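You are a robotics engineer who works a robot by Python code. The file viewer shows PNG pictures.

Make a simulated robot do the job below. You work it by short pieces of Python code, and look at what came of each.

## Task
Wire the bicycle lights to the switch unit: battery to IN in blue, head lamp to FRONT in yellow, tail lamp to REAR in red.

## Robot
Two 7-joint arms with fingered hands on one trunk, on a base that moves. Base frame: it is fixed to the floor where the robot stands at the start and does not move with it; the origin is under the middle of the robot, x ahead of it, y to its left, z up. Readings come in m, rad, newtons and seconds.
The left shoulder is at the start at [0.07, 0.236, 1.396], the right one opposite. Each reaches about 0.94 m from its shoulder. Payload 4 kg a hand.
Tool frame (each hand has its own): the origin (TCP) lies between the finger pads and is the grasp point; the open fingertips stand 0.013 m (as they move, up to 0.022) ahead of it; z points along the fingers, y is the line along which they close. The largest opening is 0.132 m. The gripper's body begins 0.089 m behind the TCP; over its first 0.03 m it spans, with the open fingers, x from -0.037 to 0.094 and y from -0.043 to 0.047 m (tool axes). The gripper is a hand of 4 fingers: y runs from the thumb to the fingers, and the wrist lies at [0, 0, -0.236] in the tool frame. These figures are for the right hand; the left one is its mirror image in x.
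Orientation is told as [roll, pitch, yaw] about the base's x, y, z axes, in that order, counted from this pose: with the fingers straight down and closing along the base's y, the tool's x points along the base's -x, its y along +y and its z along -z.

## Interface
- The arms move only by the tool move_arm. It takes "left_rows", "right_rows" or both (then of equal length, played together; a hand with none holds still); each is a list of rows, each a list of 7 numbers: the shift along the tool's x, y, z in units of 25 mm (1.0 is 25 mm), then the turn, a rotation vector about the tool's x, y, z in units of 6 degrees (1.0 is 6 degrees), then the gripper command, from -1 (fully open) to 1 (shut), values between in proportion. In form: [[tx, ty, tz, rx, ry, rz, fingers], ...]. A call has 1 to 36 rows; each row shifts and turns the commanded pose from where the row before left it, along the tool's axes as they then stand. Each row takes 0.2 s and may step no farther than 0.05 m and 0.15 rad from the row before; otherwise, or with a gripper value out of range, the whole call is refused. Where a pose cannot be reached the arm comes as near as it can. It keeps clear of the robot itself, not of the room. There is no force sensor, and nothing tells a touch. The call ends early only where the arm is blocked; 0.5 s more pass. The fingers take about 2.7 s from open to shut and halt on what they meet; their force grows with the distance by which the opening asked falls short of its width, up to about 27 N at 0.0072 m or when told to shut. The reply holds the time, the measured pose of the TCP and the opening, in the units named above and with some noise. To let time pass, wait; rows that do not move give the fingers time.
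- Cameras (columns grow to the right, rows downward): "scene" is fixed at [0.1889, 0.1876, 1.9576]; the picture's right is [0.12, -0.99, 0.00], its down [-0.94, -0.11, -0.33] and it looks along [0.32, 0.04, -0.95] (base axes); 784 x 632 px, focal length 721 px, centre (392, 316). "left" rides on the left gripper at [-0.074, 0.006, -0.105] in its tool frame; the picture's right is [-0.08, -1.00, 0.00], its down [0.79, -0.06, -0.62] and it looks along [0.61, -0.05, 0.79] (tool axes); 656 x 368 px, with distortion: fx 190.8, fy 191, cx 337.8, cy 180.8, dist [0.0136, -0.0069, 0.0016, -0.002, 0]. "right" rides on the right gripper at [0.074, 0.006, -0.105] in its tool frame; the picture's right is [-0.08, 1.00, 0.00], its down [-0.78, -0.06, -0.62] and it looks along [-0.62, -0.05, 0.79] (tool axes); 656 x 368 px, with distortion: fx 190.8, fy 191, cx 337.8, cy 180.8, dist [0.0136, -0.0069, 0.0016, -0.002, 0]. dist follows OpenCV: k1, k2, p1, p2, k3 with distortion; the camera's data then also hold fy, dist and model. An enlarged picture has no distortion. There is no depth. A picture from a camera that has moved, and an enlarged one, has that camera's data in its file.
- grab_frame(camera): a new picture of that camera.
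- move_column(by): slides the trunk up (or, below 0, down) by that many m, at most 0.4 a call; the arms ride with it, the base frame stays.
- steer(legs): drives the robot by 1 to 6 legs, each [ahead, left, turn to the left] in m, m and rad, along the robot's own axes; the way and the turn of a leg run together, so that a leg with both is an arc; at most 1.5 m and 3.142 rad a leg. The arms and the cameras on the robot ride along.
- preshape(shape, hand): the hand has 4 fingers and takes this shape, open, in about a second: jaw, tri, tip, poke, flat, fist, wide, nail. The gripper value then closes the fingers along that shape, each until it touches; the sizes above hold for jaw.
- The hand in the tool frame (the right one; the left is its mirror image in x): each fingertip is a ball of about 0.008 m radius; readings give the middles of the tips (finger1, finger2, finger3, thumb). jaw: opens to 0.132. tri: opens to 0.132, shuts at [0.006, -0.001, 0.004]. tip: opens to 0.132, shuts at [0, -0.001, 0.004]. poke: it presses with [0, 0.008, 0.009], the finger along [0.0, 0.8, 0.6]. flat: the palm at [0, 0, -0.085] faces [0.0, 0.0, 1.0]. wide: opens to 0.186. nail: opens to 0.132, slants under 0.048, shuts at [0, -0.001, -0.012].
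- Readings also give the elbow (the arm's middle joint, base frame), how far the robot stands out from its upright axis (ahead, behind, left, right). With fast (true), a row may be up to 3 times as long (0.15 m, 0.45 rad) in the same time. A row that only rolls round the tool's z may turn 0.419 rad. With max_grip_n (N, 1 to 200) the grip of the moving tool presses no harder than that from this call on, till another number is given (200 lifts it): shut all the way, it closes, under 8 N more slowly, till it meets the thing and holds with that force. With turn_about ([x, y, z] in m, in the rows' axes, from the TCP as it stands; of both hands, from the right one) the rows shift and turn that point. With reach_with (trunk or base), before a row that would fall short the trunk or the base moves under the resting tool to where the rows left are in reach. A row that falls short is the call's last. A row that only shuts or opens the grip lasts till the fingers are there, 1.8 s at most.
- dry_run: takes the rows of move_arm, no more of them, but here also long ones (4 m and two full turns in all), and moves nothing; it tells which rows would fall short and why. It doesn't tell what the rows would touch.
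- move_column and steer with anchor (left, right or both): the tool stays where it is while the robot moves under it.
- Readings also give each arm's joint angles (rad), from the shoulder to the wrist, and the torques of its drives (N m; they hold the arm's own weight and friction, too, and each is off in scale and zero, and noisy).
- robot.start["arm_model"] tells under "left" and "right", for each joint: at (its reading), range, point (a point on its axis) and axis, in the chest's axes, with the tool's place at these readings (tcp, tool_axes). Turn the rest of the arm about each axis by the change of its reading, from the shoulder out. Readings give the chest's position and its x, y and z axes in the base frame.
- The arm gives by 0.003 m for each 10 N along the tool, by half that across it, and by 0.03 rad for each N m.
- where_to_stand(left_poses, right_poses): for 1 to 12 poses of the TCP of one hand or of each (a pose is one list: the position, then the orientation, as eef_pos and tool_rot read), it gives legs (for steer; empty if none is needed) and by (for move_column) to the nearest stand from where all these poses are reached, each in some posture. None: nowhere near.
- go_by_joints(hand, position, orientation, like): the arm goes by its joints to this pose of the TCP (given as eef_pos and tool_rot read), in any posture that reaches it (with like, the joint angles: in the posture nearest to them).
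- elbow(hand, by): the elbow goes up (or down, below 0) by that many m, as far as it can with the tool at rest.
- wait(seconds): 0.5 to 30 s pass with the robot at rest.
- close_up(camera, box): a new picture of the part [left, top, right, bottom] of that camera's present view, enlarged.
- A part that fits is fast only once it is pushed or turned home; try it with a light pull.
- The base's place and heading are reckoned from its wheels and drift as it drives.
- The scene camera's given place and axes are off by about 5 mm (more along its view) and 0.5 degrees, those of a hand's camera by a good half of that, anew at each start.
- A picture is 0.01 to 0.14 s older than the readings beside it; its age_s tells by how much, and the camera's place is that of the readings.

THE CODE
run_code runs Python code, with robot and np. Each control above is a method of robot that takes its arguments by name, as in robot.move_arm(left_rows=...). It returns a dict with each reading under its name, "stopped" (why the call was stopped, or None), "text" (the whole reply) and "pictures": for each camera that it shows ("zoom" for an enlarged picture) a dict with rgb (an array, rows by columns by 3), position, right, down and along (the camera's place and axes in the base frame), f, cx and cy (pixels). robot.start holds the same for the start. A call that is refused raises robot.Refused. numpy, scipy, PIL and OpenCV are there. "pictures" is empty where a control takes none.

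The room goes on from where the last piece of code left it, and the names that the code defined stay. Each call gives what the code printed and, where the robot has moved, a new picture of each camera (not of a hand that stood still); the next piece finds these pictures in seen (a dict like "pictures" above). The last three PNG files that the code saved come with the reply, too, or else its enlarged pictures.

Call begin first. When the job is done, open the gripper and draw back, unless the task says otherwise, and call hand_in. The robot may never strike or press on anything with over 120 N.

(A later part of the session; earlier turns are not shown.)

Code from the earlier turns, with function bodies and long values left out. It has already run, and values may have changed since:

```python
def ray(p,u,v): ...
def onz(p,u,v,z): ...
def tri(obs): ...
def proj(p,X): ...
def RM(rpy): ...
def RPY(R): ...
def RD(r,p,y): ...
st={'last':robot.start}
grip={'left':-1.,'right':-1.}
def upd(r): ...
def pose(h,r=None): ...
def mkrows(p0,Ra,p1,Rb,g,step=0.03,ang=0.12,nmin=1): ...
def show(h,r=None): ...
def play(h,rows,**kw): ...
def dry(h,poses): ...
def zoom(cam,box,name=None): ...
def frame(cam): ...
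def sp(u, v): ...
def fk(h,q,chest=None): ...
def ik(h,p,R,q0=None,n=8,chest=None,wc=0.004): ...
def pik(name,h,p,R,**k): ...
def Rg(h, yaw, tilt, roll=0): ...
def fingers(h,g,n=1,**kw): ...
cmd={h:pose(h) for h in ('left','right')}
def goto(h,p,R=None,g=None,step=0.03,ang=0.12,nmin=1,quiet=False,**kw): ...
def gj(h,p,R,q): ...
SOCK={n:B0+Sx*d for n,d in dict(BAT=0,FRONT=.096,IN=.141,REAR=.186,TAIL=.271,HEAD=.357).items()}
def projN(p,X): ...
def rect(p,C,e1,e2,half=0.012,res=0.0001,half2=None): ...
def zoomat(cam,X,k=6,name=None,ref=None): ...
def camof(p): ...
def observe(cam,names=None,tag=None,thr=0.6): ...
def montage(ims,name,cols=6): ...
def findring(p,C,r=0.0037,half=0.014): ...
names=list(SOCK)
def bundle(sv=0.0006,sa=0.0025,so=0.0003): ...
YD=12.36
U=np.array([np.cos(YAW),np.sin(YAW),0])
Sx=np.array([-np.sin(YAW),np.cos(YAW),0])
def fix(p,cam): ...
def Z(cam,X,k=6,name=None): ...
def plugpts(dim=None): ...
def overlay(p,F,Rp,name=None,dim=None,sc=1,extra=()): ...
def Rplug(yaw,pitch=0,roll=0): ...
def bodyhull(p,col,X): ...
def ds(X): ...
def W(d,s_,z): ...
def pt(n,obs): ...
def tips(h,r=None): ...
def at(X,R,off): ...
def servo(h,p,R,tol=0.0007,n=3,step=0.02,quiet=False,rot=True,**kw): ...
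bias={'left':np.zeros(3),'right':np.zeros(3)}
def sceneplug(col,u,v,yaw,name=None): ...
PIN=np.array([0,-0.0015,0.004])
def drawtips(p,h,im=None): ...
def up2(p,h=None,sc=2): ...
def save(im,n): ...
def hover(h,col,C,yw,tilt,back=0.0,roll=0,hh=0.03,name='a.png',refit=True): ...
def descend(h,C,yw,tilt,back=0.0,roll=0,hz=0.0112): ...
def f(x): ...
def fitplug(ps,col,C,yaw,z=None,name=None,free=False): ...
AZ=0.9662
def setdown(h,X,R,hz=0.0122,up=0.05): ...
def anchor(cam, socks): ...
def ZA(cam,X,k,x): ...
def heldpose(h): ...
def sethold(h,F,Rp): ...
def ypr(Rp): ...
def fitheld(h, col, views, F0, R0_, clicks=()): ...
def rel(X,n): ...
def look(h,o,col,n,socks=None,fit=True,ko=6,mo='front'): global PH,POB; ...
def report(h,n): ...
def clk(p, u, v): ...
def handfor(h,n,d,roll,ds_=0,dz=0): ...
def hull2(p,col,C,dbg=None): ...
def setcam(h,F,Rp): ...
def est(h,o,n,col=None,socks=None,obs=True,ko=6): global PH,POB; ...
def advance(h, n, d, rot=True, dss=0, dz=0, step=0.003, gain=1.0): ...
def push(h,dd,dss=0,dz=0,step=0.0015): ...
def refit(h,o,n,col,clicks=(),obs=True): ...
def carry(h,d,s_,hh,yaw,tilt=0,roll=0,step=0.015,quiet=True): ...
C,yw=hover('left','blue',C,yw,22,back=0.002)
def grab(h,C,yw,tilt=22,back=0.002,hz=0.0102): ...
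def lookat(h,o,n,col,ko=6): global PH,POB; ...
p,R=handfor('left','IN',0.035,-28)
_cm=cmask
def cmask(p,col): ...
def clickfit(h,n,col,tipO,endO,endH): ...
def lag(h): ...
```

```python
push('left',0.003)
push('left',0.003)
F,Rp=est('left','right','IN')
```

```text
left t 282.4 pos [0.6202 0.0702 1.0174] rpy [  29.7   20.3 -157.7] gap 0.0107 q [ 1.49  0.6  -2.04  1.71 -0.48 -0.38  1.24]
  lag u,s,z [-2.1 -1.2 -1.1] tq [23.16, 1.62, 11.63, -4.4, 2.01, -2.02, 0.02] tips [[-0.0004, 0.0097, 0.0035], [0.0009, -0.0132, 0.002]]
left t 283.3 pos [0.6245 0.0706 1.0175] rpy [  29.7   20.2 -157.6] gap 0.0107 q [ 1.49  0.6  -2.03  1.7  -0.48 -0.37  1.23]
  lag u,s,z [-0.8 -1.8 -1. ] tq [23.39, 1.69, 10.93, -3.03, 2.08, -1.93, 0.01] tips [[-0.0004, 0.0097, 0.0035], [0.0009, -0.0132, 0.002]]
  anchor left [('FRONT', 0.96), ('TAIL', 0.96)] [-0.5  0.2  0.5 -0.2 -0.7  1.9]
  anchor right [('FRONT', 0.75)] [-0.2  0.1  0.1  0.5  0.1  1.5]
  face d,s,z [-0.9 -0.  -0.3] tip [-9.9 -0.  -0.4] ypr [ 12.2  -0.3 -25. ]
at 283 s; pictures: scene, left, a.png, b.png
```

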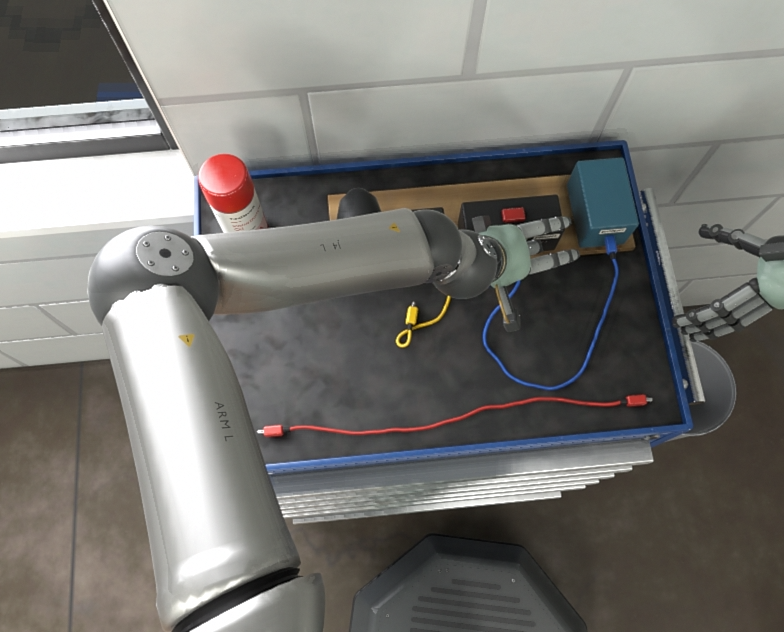

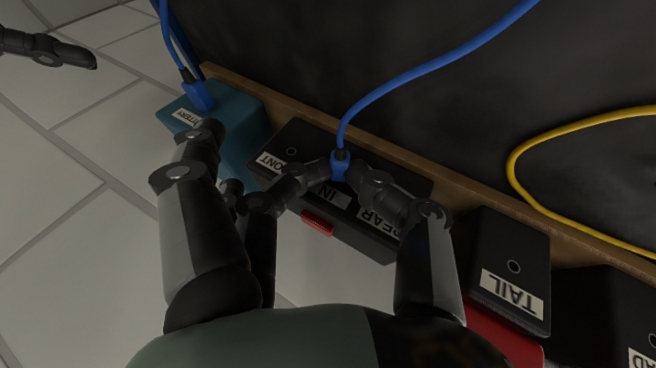

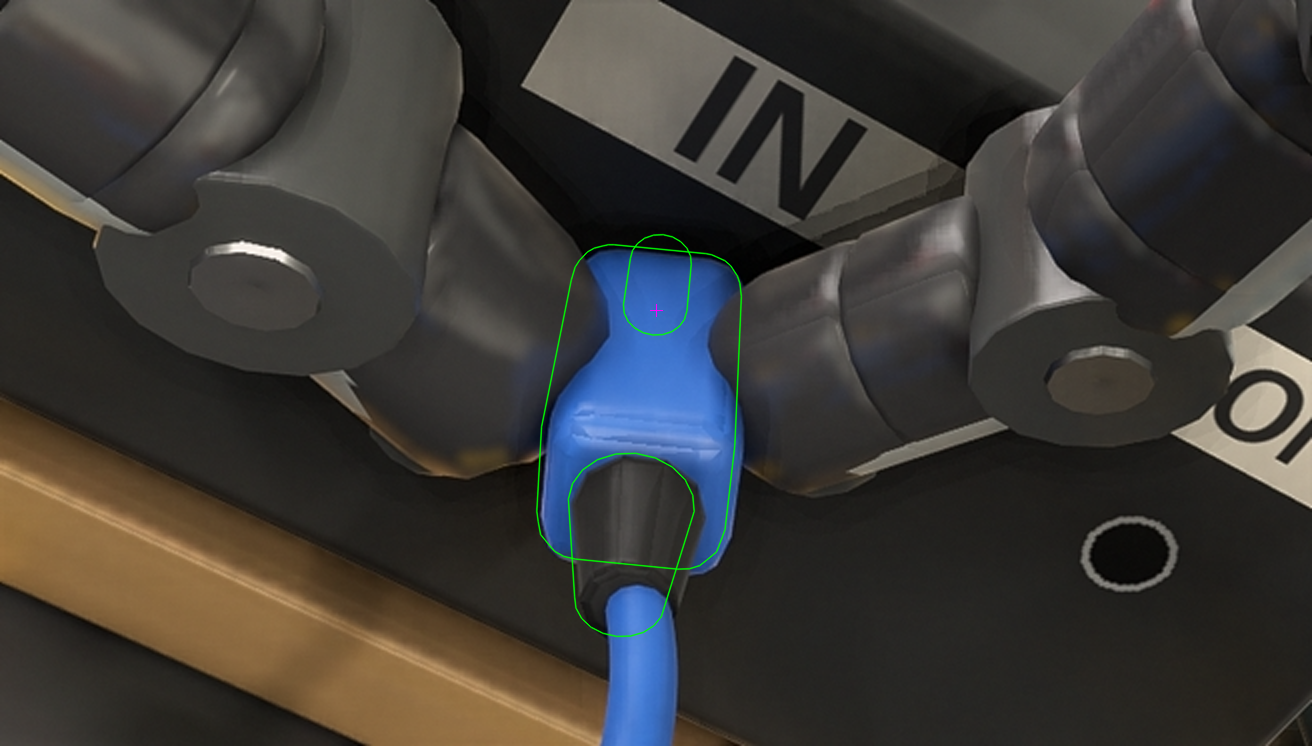

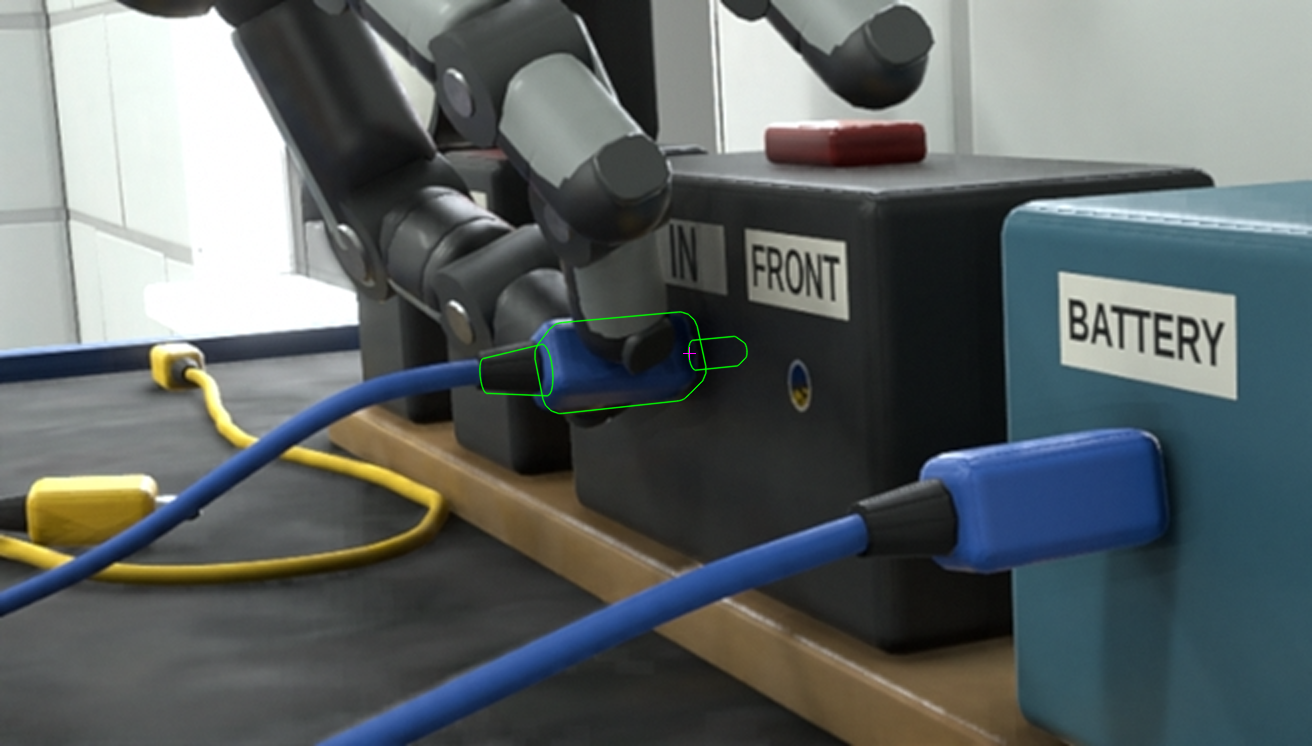

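```python
def finish(h,free,gopen=0.62):
    push(h,0.0015)
    e=(pose(h)[0]-cmd[h][0])@U;p1=pose(h)[0].copy()
    push(h,-(free-e)-0.002)
    print('  moved on pull (mm)',round((pose(h)[0]-p1)@U*1000,1))
    push(h,0.003)
    fingers(h,gopen,n=2)
    R=cmd[h][1]
    goto(h,cmd[h][0]-R[:,2]*0.02-0.004*U,step=0.006,quiet=True)
    goto(h,cmd[h][0]-0.04*U+[0,0,0.03],step=0.015)
finish('left',0.0035)
goto('left',W(0.14,0.45,1.12),Rg('left',0,10))
goto('right',W(0.14,-0.10,1.08),Rg('right',50,25))
ps=Z('scene',SOCK['IN']-0.015*U,5);save(ps['rgb'],'a.png')
C,yw=sceneplug('yellow',412,314,0,'b.png')
CL,ywL=sceneplug('yellow',236,293,102,'c.png')
```

```text
left t 284.0 pos [0.6249 0.0709 1.0176] rpy [  29.7   20.3 -157.5] gap 0.0107 q [ 1.49  0.6  -2.03  1.7  -0.48 -0.36  1.23]
  lag u,s,z [-1.9 -1.6 -0.9] tq [23.23, 0.88, 10.93, -3.42, 2.06, -1.85, 0.01] tips [[-0.0004, 0.0097, 0.0035], [0.0009, -0.0132, 0.002]]
left t 286.2 pos [0.6224 0.0704 1.0195] rpy [  29.9   20.7 -157.3] gap 0.0105 q [ 1.49  0.6  -2.03  1.72 -0.48 -0.39  1.24]
  lag u,s,z [ 3.  -1.5  1. ] tq [18.77, -1.63, 9.11, 3.27, 1.04, 0.46, -0.02] tips [[0.0009, 0.0102, 0.0046], [0.0001, -0.0148, 0.0032]]
  moved on pull (mm) -2.5
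left t 287.3 pos [0.6228 0.07   1.0195] rpy [  29.9   20.7 -157.4] gap 0.0104 q [ 1.48  0.6  -2.03  1.71 -0.48 -0.38  1.23]
  lag u,s,z [ 0.3 -2.   1. ] tq [20.47, -1.32, 9.98, 0.77, 1.38, -0.31, 0.05] tips [[0.0009, 0.0102, 0.0046], [0.0001, -0.0148, 0.0032]]
left t 289.2 pos [0.6246 0.0703 1.0179] rpy [  29.9   20.7 -157.4] gap 0.0267 q [ 1.48  0.6  -2.03  1.71 -0.48 -0.38  1.23]
  tips [[-0.0226, 0.1009, -0.0087], [0.0003, 0.0203, 0.0053], [0.0234, 0.1014, -0.0125], [0.0002, -0.0228, 0.0034]]
left t 291.9 pos [0.573  0.0677 1.0644] rpy [  30.    20.7 -157.3] gap 0.0267 q [ 1.55  0.69 -1.99  1.96 -0.6  -0.49  1.35]
    err mm [ 3.3 -1.6 -0.4] deg [-0.02 -0.33  0.03]
left t 294.6 pos [0.4369 0.3418 1.1202] rpy [ -0.1  10.4 180. ] gap 0.0268 q [ 1.99  1.25 -2.11  2.25 -1.28 -0.14  0.96]
    err mm [ 0.7 -2.1  0.2] deg [ 0.06 -0.37 -0.02]
right t 296.3 pos [ 0.5544 -0.1929  1.0783] rpy [ -0.2 -25.   50. ] gap 0.132 q [ 1.69  0.94 -2.    1.93 -0.79 -0.09  0.06]
    err mm [ 0.5  0.5 -1.7] deg [-0.11 -0.11 -0.11]
plug yellow C [0.5299 0.2026 0.9662] dsh [0.0788 0.2919 0.0062] yaw -4.6 res 0.93
Traceback (most recent call last):
  File "code60", line 17, in <module>
    CL,ywL=sceneplug('yellow',236,293,102,'c.png')
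           ~~~~~~~~~^^^^^^^^^^^^^^^^^^^^^^^^^^^^^^
  File "code29", line 24, in sceneplug
    C=onz(sf,u,v,AZ);return fitplug([Z('scene',C)],col,C,yaw,name=name)
                            ~~~~~~~^^^^^^^^^^^^^^^^^^^^^^^^^^^^^^^^^^^^
  File "code37", line 23, in fitplug
    z=z or AZ;C=np.array([C[0],C[1],z]);hs=[hull2(p,col,C) for p in ps]
                                            ~~~~~^^^^^^^^^
  File "code44", line 8, in hull2
    j=1+np.argmin(np.hypot(cen[1:,0]-u,cen[1:,1]-v))
        ~~~~~~~~~^^^^^^^^^^^^^^^^^^^^^^^^^^^^^^^^^^^
ValueError: attempt to get argmin of an empty sequence
at 296 s; pictures: scene, right, left, a.png, b.png
```

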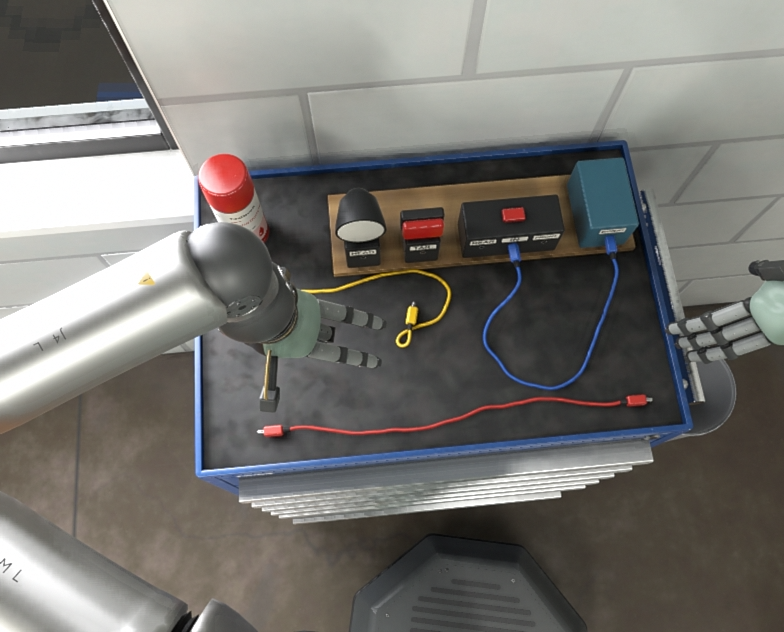

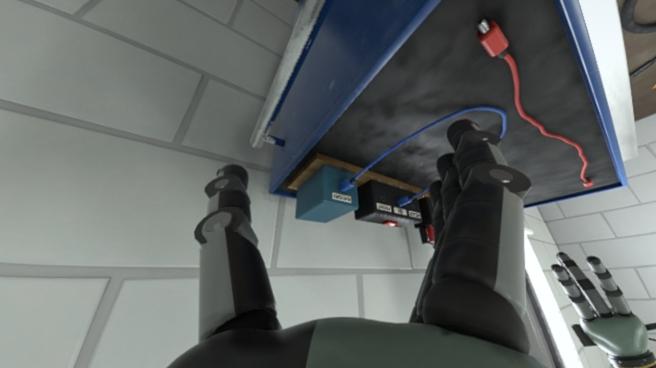

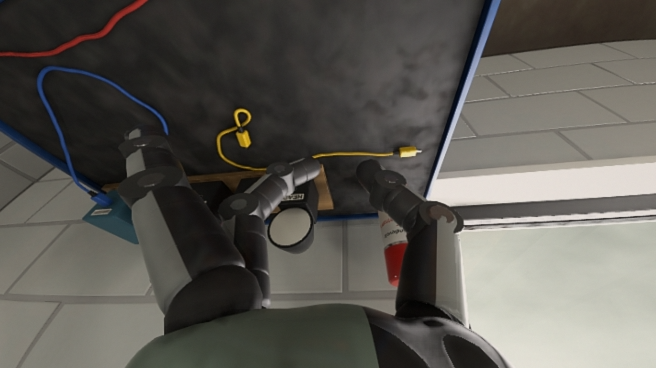

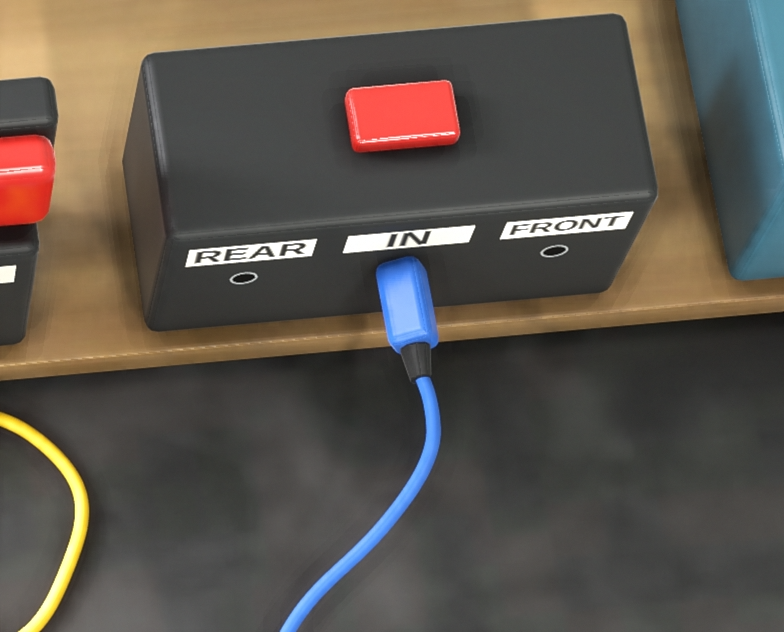

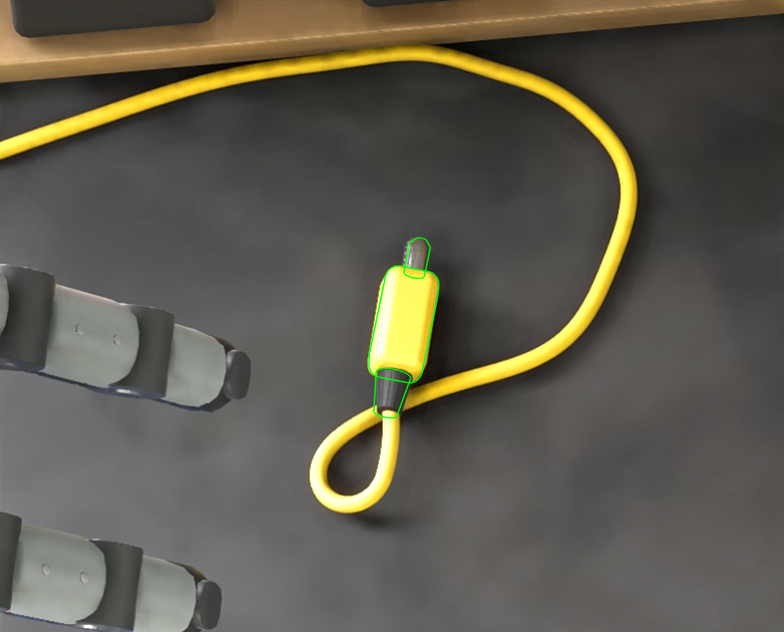

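```python
goto('left',W(0.13,0.56,1.12),Rg('left',-40,20))
upd(robot.preshape(shape='jaw',hand='left'));grip['left']=-1
upd(robot.preshape(shape='tip',hand='right'));grip['right']=0.55
R=Rg('right',yw,22)
r=dry('right',[(W(0.14,0.1,1.09),Rg('right',12,22)),(at(C+[0,0,0.08],R,PIN),R),(at(C,R,PIN),R),(W(0.06,0.2,1.02),Rg('right',YD,22,28)),(W(0.06,0.095,1.015),Rg('right',YD,22,28)),(W(0.015,0.095,1.015),Rg('right',YD,22,28))])
if 'every row' in r['text']:
    goto('right',W(0.14,0.1,1.09),Rg('right',12,22));goto('right',at(C+[0,0,0.08],R,PIN),R)
    C2,yw2=hover('right','yellow',C,yw,22,back=0.002)
    print([ds(t_) for t_ in tips('right')])
    save(up2(Z('right',C,6)),'b.png')
```

```text
left t 298.6 pos [0.4243 0.4517 1.1199] rpy [ -0.2  20.2 139.9] gap 0.0268 q [ 1.99  1.7  -2.05  2.04 -1.21  0.05 -0.35]
    err mm [ 1.9 -1.8 -0.1] deg [ 0.02 -0.23 -0.02]
13 right hand would fall short: row 6, 7, 8 (row 6: the arm would meet the robot's body; short by 0.003 m and 0.0 rad; another posture of the arm reaches the last pose; with reach_with the robot looks for a place from which the rows are in reach)
right fingertips at the last pose, as now bent (base frame): [[0.592, 0.102, 1.061], [0.622, 0.088, 1.045], [0.635, 0.103, 1.075], [0.65, -0.041, 0.975]]
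at 300 s; pictures: scene, left
```

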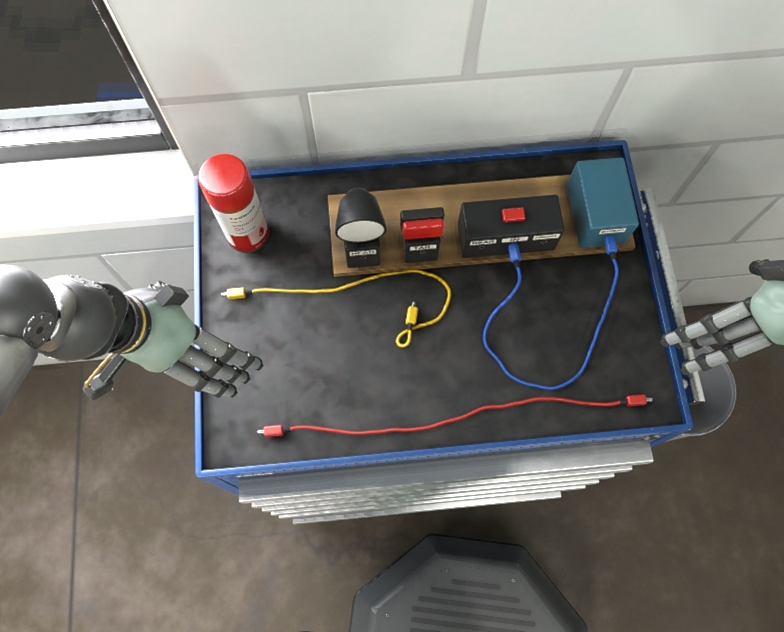

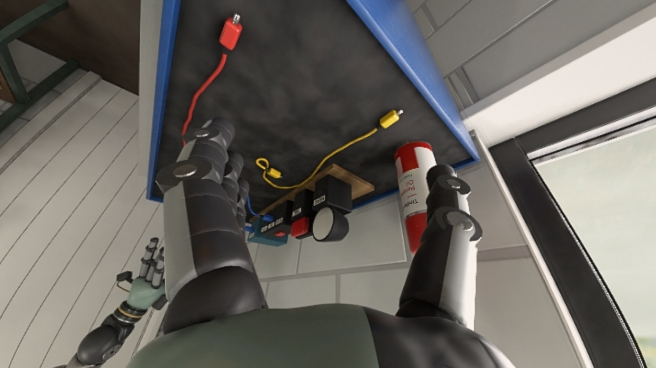

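```python
upd(robot.move_column(by=-0.09,anchor='both'));show('left');show('right');print(st['last']['chest position'])
for h in cmd:
    print(h,(pose(h)[0]-cmd[h][0])*1000)
r=dry('right',[(W(0.14,0.1,1.09),Rg('right',12,22)),(at(C+[0,0,0.08],R,PIN),R),(at(C,R,PIN),R),(W(0.06,0.2,1.02),Rg('right',YD,22,28)),(W(0.06,0.095,1.015),Rg('right',YD,22,28)),(W(0.015,0.095,1.015),Rg('right',YD,22,28))])
r=dry('right',[(W(0.14,0.1,1.09),Rg('right',12,22)),(W(0.06,0.354,1.015),Rg('right',YD,22,25)),(W(0.01,0.354,1.015),Rg('right',YD,22,25))])
```

```text
left t 302.9 pos [0.4231 0.4514 1.1199] rpy [ -0.1  20.1 139.9] gap 0.1321 q [ 1.99  1.67 -1.75  2.06 -1.46  0.18 -0.27]
right t 302.9 pos [ 0.5545 -0.193   1.08  ] rpy [ -0.2 -25.   50. ] gap 0.132 q [ 1.84  0.98 -1.9   2.   -0.98  0.03  0.15]
[0.0024, 0.0015, 1.3571]
left [ 0.6817 -2.0583 -0.1   ]
right [0.5746 0.3847 0.    ]
13 right hand would fall short: row 8 (row 8: joint 2, 5 at its end (1 is at the shoulder); short by 0.039 m and 0.0 rad; another posture of the arm reaches the last pose; with reach_with the robot looks for a place from which the rows are in reach)
right fingertips at the last pose, as now bent (base frame): [[0.59, 0.105, 1.065], [0.622, 0.089, 1.045], [0.634, 0.106, 1.081], [0.65, -0.04, 0.976]]
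8 every row is in reach
right fingertips at the last pose, as now bent (base frame): [[0.54, 0.361, 1.061], [0.572, 0.344, 1.042], [0.583, 0.363, 1.076], [0.6, 0.212, 0.98]]
at 303 s; pictures: scene
```

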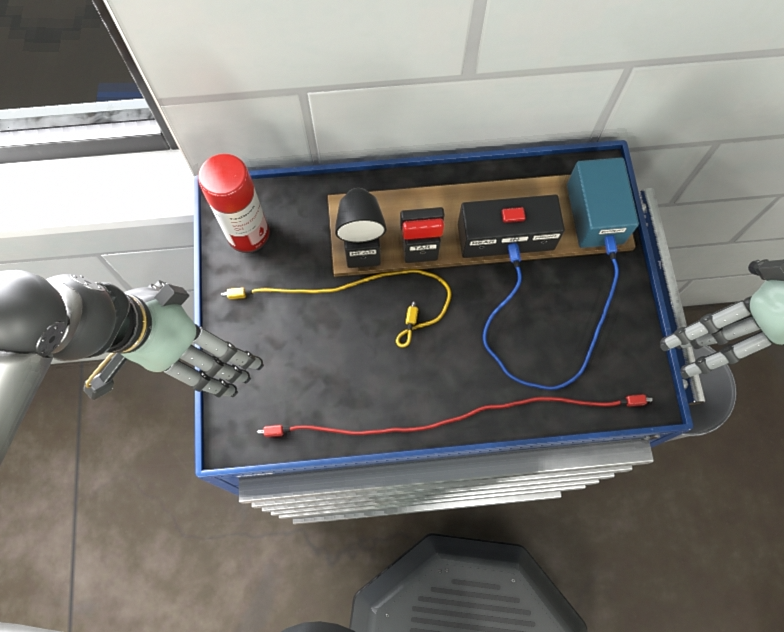

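```python
q0=np.array([1.6,-0.25,-1.96,1.45,-1.1,-0.4,1.4])
for cz in (1.357,1.40,1.44):
  for hh in (0.08,0.005):
    pik('cz %.2f h %.3f'%(cz,hh),'right',at(C+[0,0,hh],R,PIN),R,q0=q0,chest=[0.003,0.001,cz])
r=dry('right',[(W(0.14,0.1,1.05),Rg('right',12,22)),(at(C+[0,0,0.04],R,PIN),R),(at(C+[0,0,0.004],R,PIN),R)])
```

```text
cz 1.36 h 0.080 right none
cz 1.36 h 0.005 right none
cz 1.40 h 0.080 right none
cz 1.40 h 0.005 right 
    margin 0.07 [ 0.6  -0.33 -0.99  1.21 -0.09 -1.63 -0.38] elbow [ 0.27 -0.1   1.15]
cz 1.44 h 0.080 right none
cz 1.44 h 0.005 right 
    margin 0.08 [ 0.61 -0.32 -1.    1.11 -0.31 -1.52 -0.15] elbow [ 0.27 -0.1   1.19]
7 right hand would fall short: row 7 (row 7: joint 2, 5 at its end (1 is at the shoulder); short by 0.035 m and 0.0 rad; no clear posture reaches the last pose from here; it does with the base 0.071 m ahead and 0.071 to the left; it does with the tool turned by [0.192, 0.175, 0.07] rad about the base axes; with reach_with the robot looks for a place from which the rows are in reach)
right fingertips at the last pose, as now bent (base frame): [[0.512, 0.308, 0.976], [0.537, 0.277, 0.969], [0.554, 0.304, 0.993], [0.524, 0.128, 0.97]]
at 303 s; pictures: scene
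```

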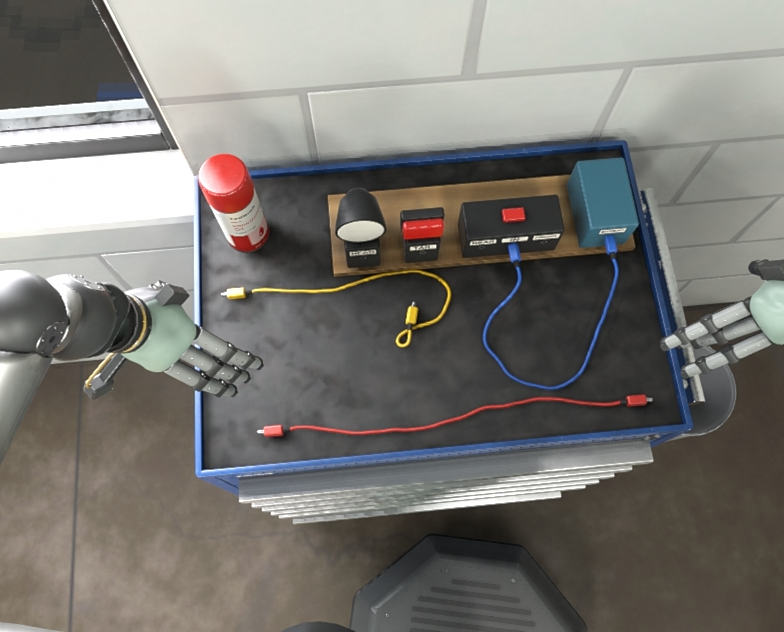

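```python
upd(robot.move_column(by=0.10,anchor='both'));print(st['last']['chest position'],st['last']['trunk travel left (down, up)'])
def ok(h,poses):
    p0,Ra=cmd[h];rows=[]
    for p,R in poses:
        rows+=mkrows(p0,Ra,np.array(p,float),R,grip[h],0.04,0.3);p0,Ra=np.array(p,float),R
    r=robot.dry_run(**{h+'_rows':rows});t=r['text'].split('\n')[0];return 'OK' if 'every row' in t else t[:130]
for d_,s_,y_ in [(0.079,0.292,-4.6),(0.079,0.292,10),(0.079,0.292,25),(0.09,0.31,40),(0.14,0.27,20),(0.14,0.27,40),(0.1,0.25,20)]:
    Rr=Rg('right',y_,22);Cc=W(d_,s_,0.97)
    print(d_,s_,y_,ok('right',[(W(0.14,0.1,1.07),Rg('right',20,22)),(at(Cc+[0,0,0.05],Rr,PIN),Rr),(at(Cc,Rr,PIN),Rr)]))
print(ok('right',[(W(0.14,0.1,1.09),Rg('right',12,22)),(W(0.06,0.354,1.015),Rg('right',YD,22,25)),(W(0.01,0.354,1.015),Rg('right',YD,22,25))]))
```

```text
[0.0047, 0.0004, 1.4555] [-0.935, 0.005]
0.079 0.292 -4.6 right hand would fall short: row 12, 13, 14 (row 12: the arm would meet the robot's body; short by 0.009 m and 0.017 rad; no clear
0.079 0.292 10 OK
0.079 0.292 25 OK
0.09 0.31 40 OK
0.14 0.27 20 OK
0.14 0.27 40 OK
0.1 0.25 20 OK
OK
at 305 s; pictures: scene
```

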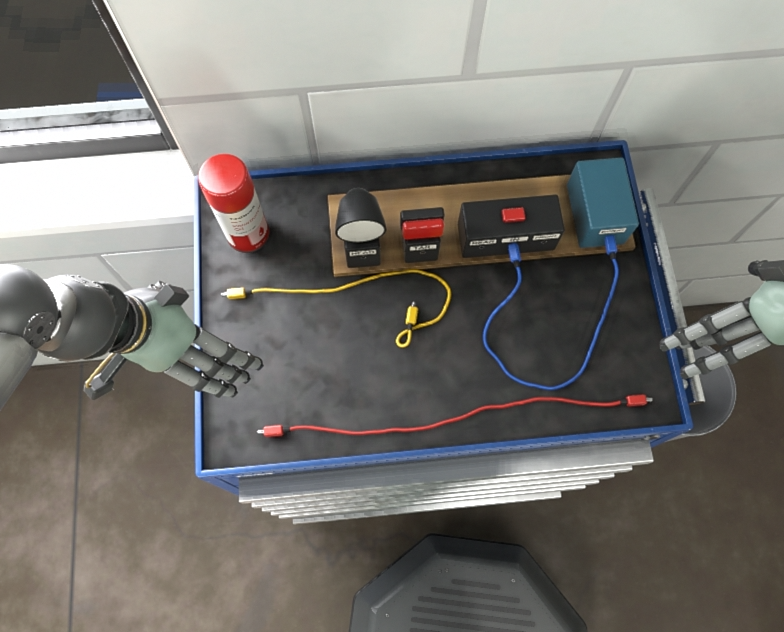

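```python
upd(robot.preshape(shape='tip',hand='left'));grip['left']=0.55
R=Rg('left',yw,0)
goto('left',W(0.13,0.38,1.10),Rg('left',-10,0))
goto('left',at(C+[0,0,0.07],R,PIN),R)
C2,yw2=hover('left','yellow',C,yw,0)
save(up2(Z('left',C,6)),'b.png')
save(up2(Z('right',C,6)),'c.png')
```

```text
left t 308.7 pos [0.4644 0.2753 1.0994] rpy [ -0.3   0.2 170.1] gap 0.032 q [ 1.78  0.92 -2.    2.01 -1.28 -0.01  0.9 ]
    err mm [ 3.5 -2.3 -0.6] deg [ 0.3  -0.29  0.11]
left t 310.6 pos [0.5321 0.1985 1.0412] rpy [ -0.2   0.1 175.4] gap 0.0304 q [ 1.61  0.61 -1.97  1.67 -1.19 -0.01  0.98]
    err mm [ 2.4 -2.6  1. ] deg [ 0.16 -0.13  0.01]
left t 312.5 pos [0.5283 0.2014 0.993 ] rpy [ -0.2   0.2 175.4] gap 0.0304 q [ 1.53  0.58 -2.01  1.61 -1.11 -0.06  0.94]
    err mm [-1.4  0.3 -1. ] deg [ 0.15 -0.24  0.01] cmd off [-4.3  1.7  0.2]
plug yellow C [0.529  0.2021 0.9662] dsh [0.0797 0.2917 0.0062] yaw -4.8 res 0.81
at 313 s; pictures: scene, left, a.png, b.png, c.png
```

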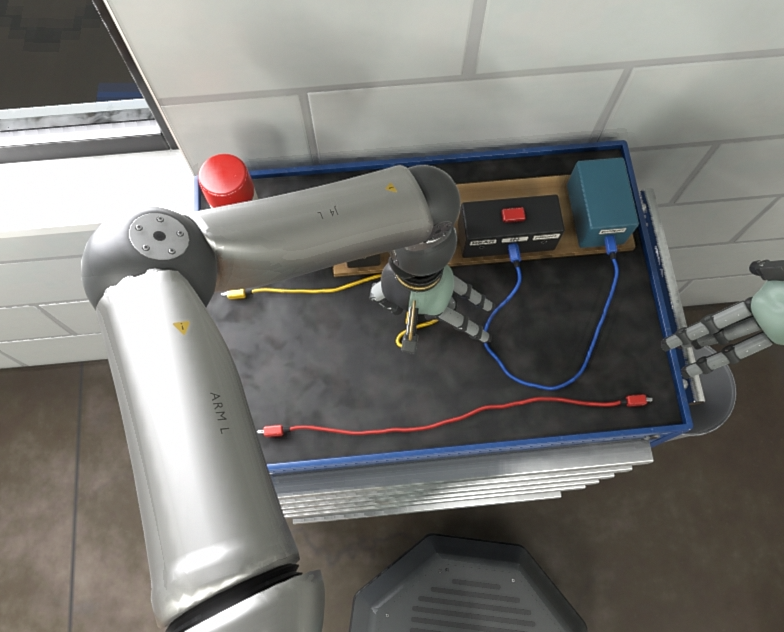

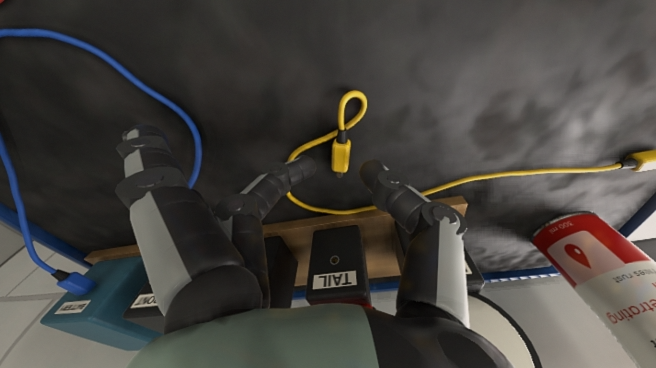

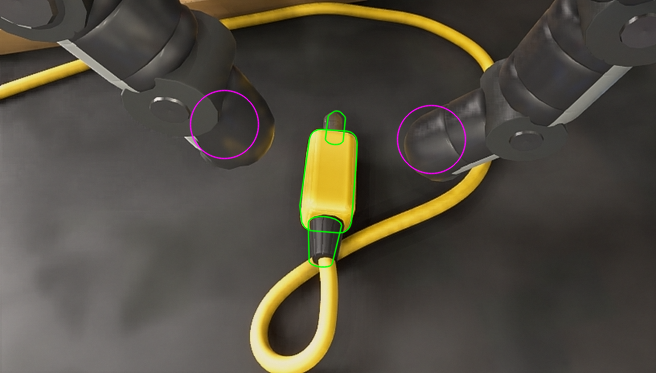

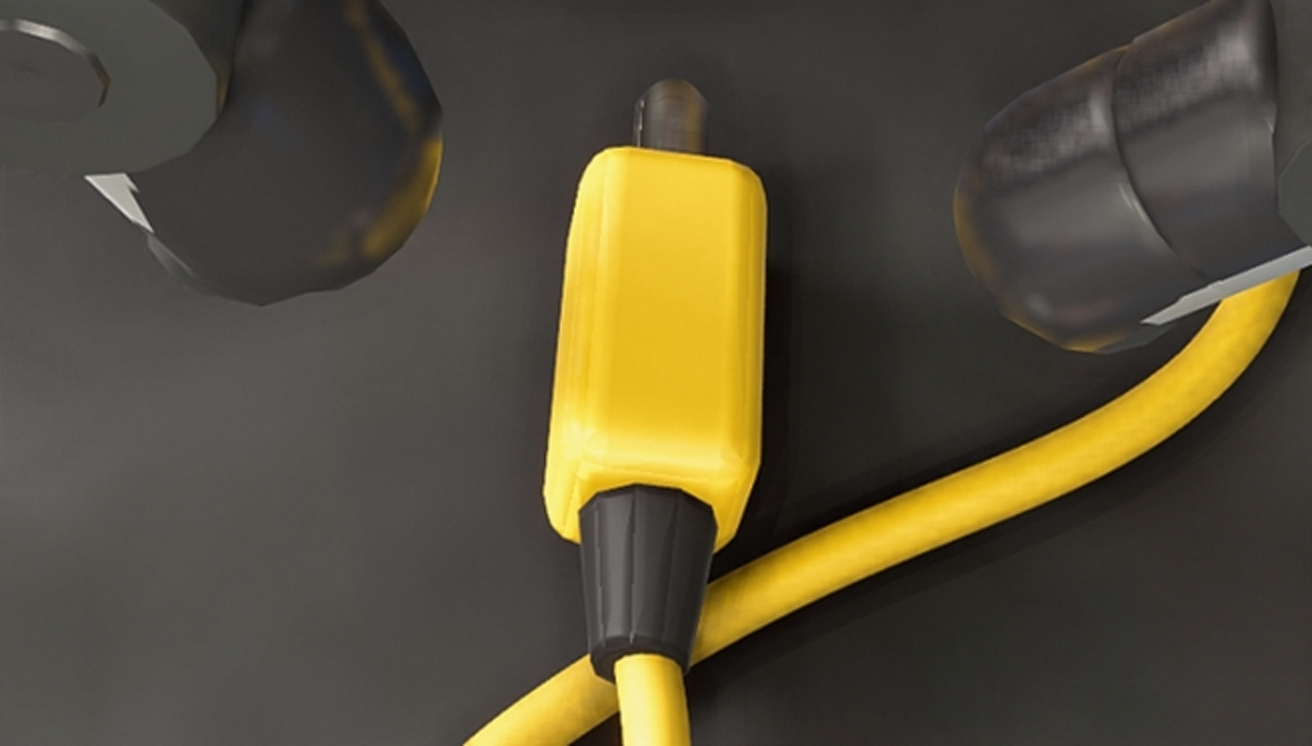

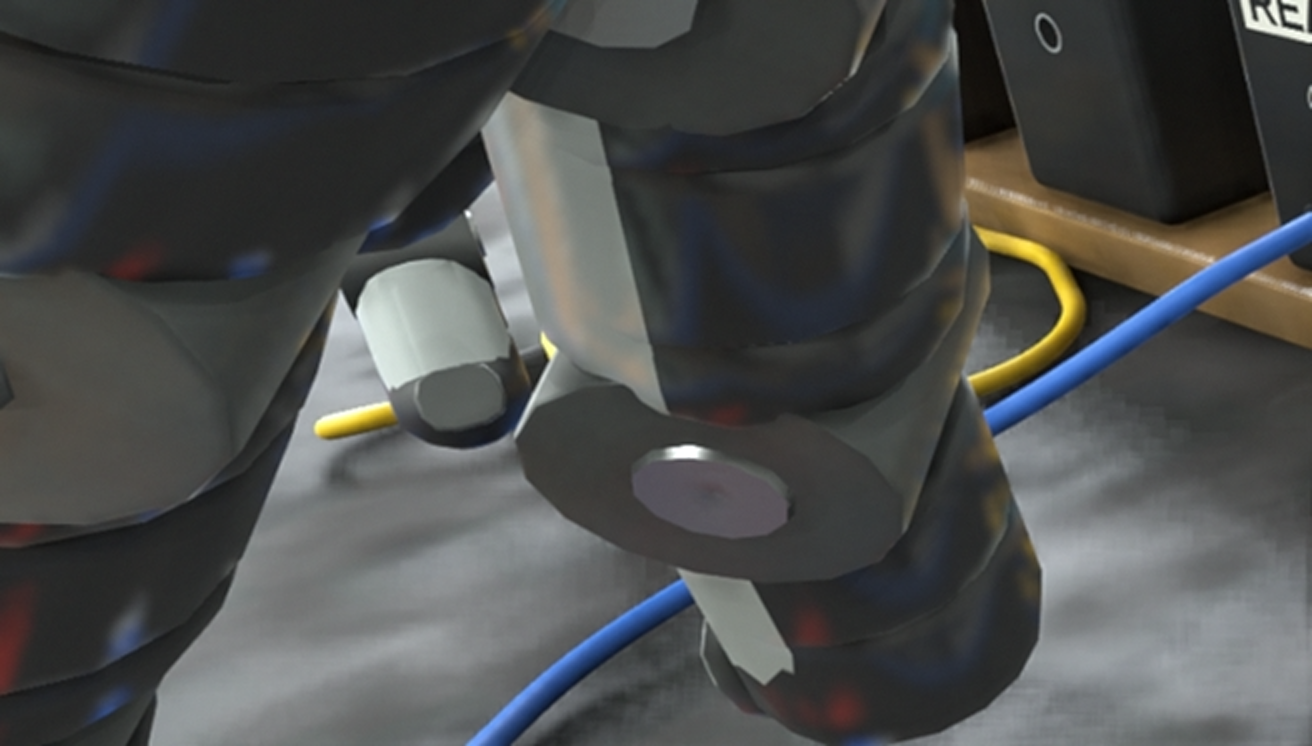

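```python
def pickv(h,C,yw,hz=0.0108):
    descend(h,C,yw,0,hz=hz)
    fingers(h,1,n=3,max_grip_n=14)
    goto(h,cmd[h][0]+[0,0,0.025],step=0.006,quiet=True)
    save(up2(Z(h,pose(h)[0],4),h,1),'b.png')
pickv('left',C2,yw2)
carry('left',0.11,0.24,0.07,-20)
carry('left',0.12,0.13,0.07,-30,quiet=False)
```

```text
left t 315.9 pos [0.5294 0.2013 0.9769] rpy [ -0.1   0.1 175. ] gap 0.0306 q [ 1.5   0.57 -2.02  1.57 -1.08 -0.07  0.91]
  pinch at [0.079  0.2922 0.0129] want [0.0797 0.2917 0.0108] tips h [np.float64(0.0298), np.float64(0.0121), np.float64(0.0276), np.float64(0.0136)]
left t 318.2 pos [0.5295 0.2013 0.977 ] rpy [ -0.2   0.1 175. ] gap 0.0082 q [ 1.5   0.57 -2.02  1.57 -1.08 -0.07  0.92]
  tips [[-0.0229, 0.084, 0.0005], [-0.0002, 0.0136, 0.0044], [0.0232, 0.0841, 0.0024], [-0.0005, -0.0108, 0.0041]]
left t 323.3 pos [0.5238 0.0343 1.0325] rpy [ -0.3   0.1 149.9] gap 0.0081 q [ 1.6   0.2  -1.96  1.53 -1.2   0.03  0.8 ]
    err mm [ 3.2 -1.4 -2.7] deg [ 0.27 -0.22 -0.11]
at 323 s; pictures: scene, left, b.png
```

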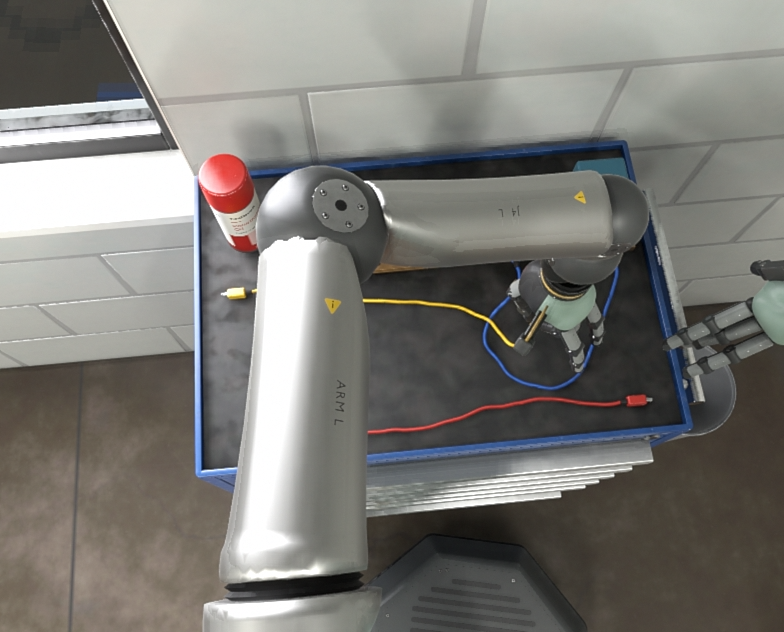

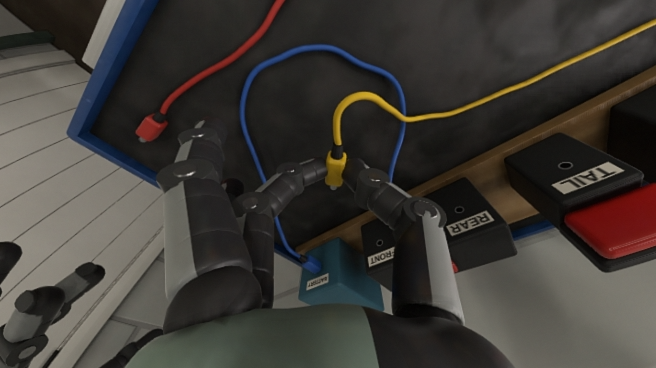

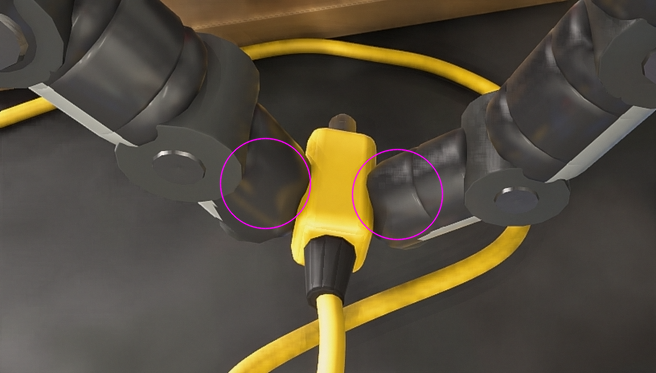

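```python
carry('left',0.10,0.11,0.05,30)
setdown('left',W(0.095,0.11,0),Rg('left',30,0),hz=0.012,up=0.07)
goto('left',W(0.12,0.48,1.10),Rg('left',-45,30),g=-1)
upd(robot.preshape(shape='jaw',hand='left'))
C,yw=fitplug([Z('scene',W(0.095,0.11,AZ))],'yellow',W(0.095,0.11,AZ),20,name='a.png')
```

```text
left t 328.6 pos [0.5533 0.0219 0.9773] rpy [  -0.3   -0.1 -150.2] gap 0.0081 q [ 1.43  0.11 -1.91  1.23 -1.2  -0.02  1.65]
    err mm [ 2.8 -0.5  0.7] deg [ 0.22  0.19 -0.17]
left t 330.5 pos [0.5534 0.0218 0.9775] rpy [  -0.2    0.1 -150.2] gap 0.028 q [ 1.43  0.11 -1.91  1.23 -1.2  -0.02  1.65]
  tips [[-0.0229, 0.1013, -0.0118], [-0.0001, 0.022, 0.005], [0.0224, 0.1004, -0.0098], [0.0001, -0.0228, 0.0029]]
left t 336.1 pos [0.4536 0.3728 1.0986] rpy [ -0.3  30.3 134.8] gap 0.132 q [ 1.89  1.62 -2.17  2.09 -0.83  0.03 -0.36]
    err mm [ 4.3 -4.7 -1.4] deg [-0.   -0.35 -0.04]
plug yellow C [0.5353 0.0293 0.9662] dsh [0.1106 0.1215 0.0062] yaw 38.3 res 1.99
at 337 s; pictures: scene, left, a.png
```

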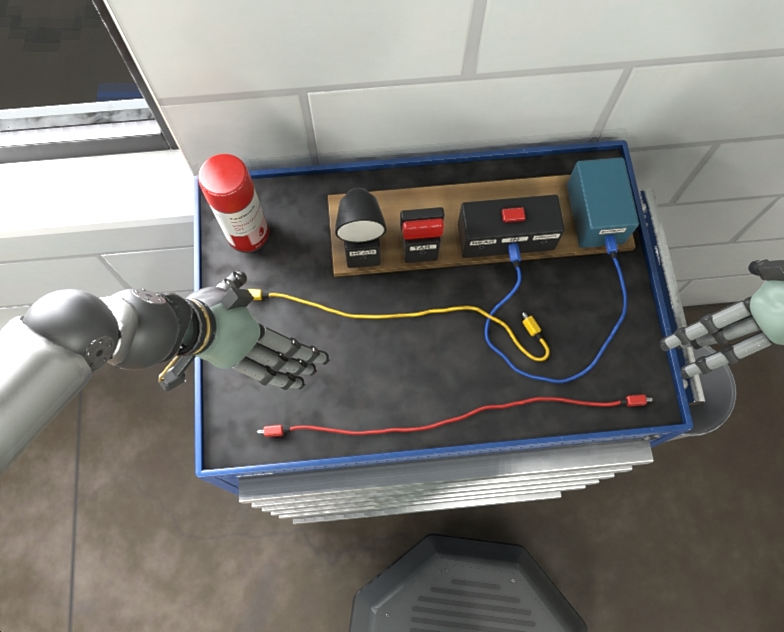

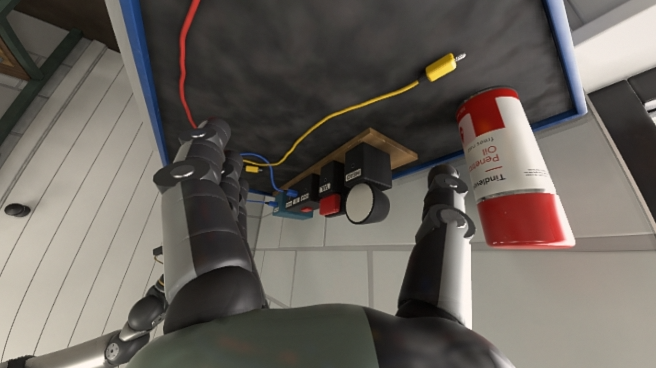

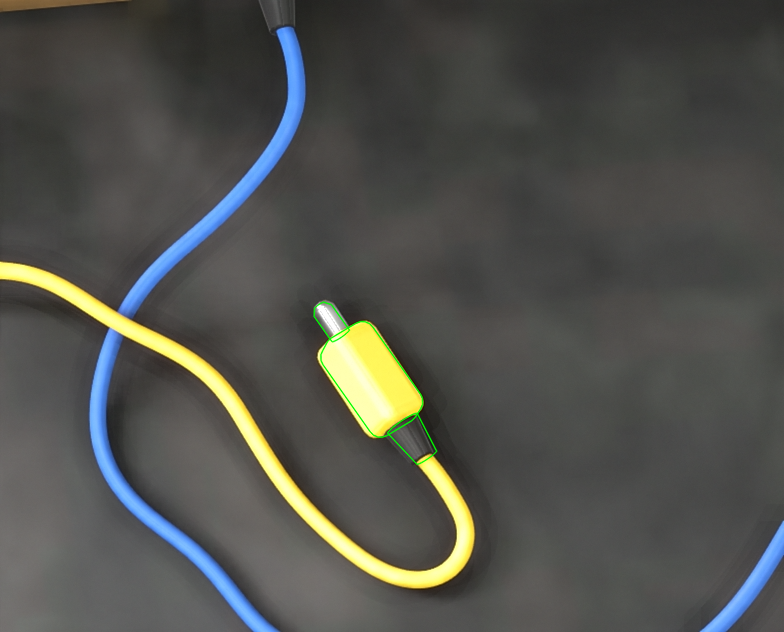

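```python
grip['right']=0.6
R=Rg('right',yw,20)
goto('right',W(0.14,0.0,1.09),Rg('right',38,20));goto('right',at(C+[0,0,0.08],R,PIN),R)
C2,yw2=hover('right','yellow',C,yw,20,back=0.002,hh=0.035)
print([ds(t_) for t_ in tips('right')])
save(up2(Z('right',C,4)),'b.png')
```

```text
right t 339.1 pos [ 0.5333 -0.0978  1.0893] rpy [ -0.2 -20.2  38. ] gap 0.0368 q [ 1.65  0.65 -1.91  1.96 -0.99 -0.26  0.6 ]
    err mm [ 0.8 -2.1 -0.7] deg [-0.07 -0.26 -0.09]
right t 340.8 pos [0.5347 0.0272 1.0504] rpy [ -0.2 -20.2  38. ] gap 0.0274 q [ 1.57  0.28 -1.91  1.74 -0.98 -0.31  0.74]
    err mm [ 1.4 -2.5  0.4] deg [-0.07 -0.27 -0.37]
right t 342.9 pos [0.532  0.0286 0.9988] rpy [ -0.1 -20.   38.3] gap 0.0274 q [ 1.47  0.26 -1.96  1.67 -0.9  -0.36  0.66]
    err mm [0.3 0.2 0. ] deg [-0.09 -0.06  0.01] cmd off [-1.5  1.1 -0.1]
plug yellow C [0.5359 0.0319 0.9662] dsh [0.1093 0.1239 0.0062] yaw 31.6 res 1.48
[array([0.1805, 0.2007, 0.0404]), array([0.1222, 0.1408, 0.0337]), array([0.1417, 0.2199, 0.0568]), array([0.1023, 0.1017, 0.0349])]
at 343 s; pictures: scene, right, a.png, b.png
```

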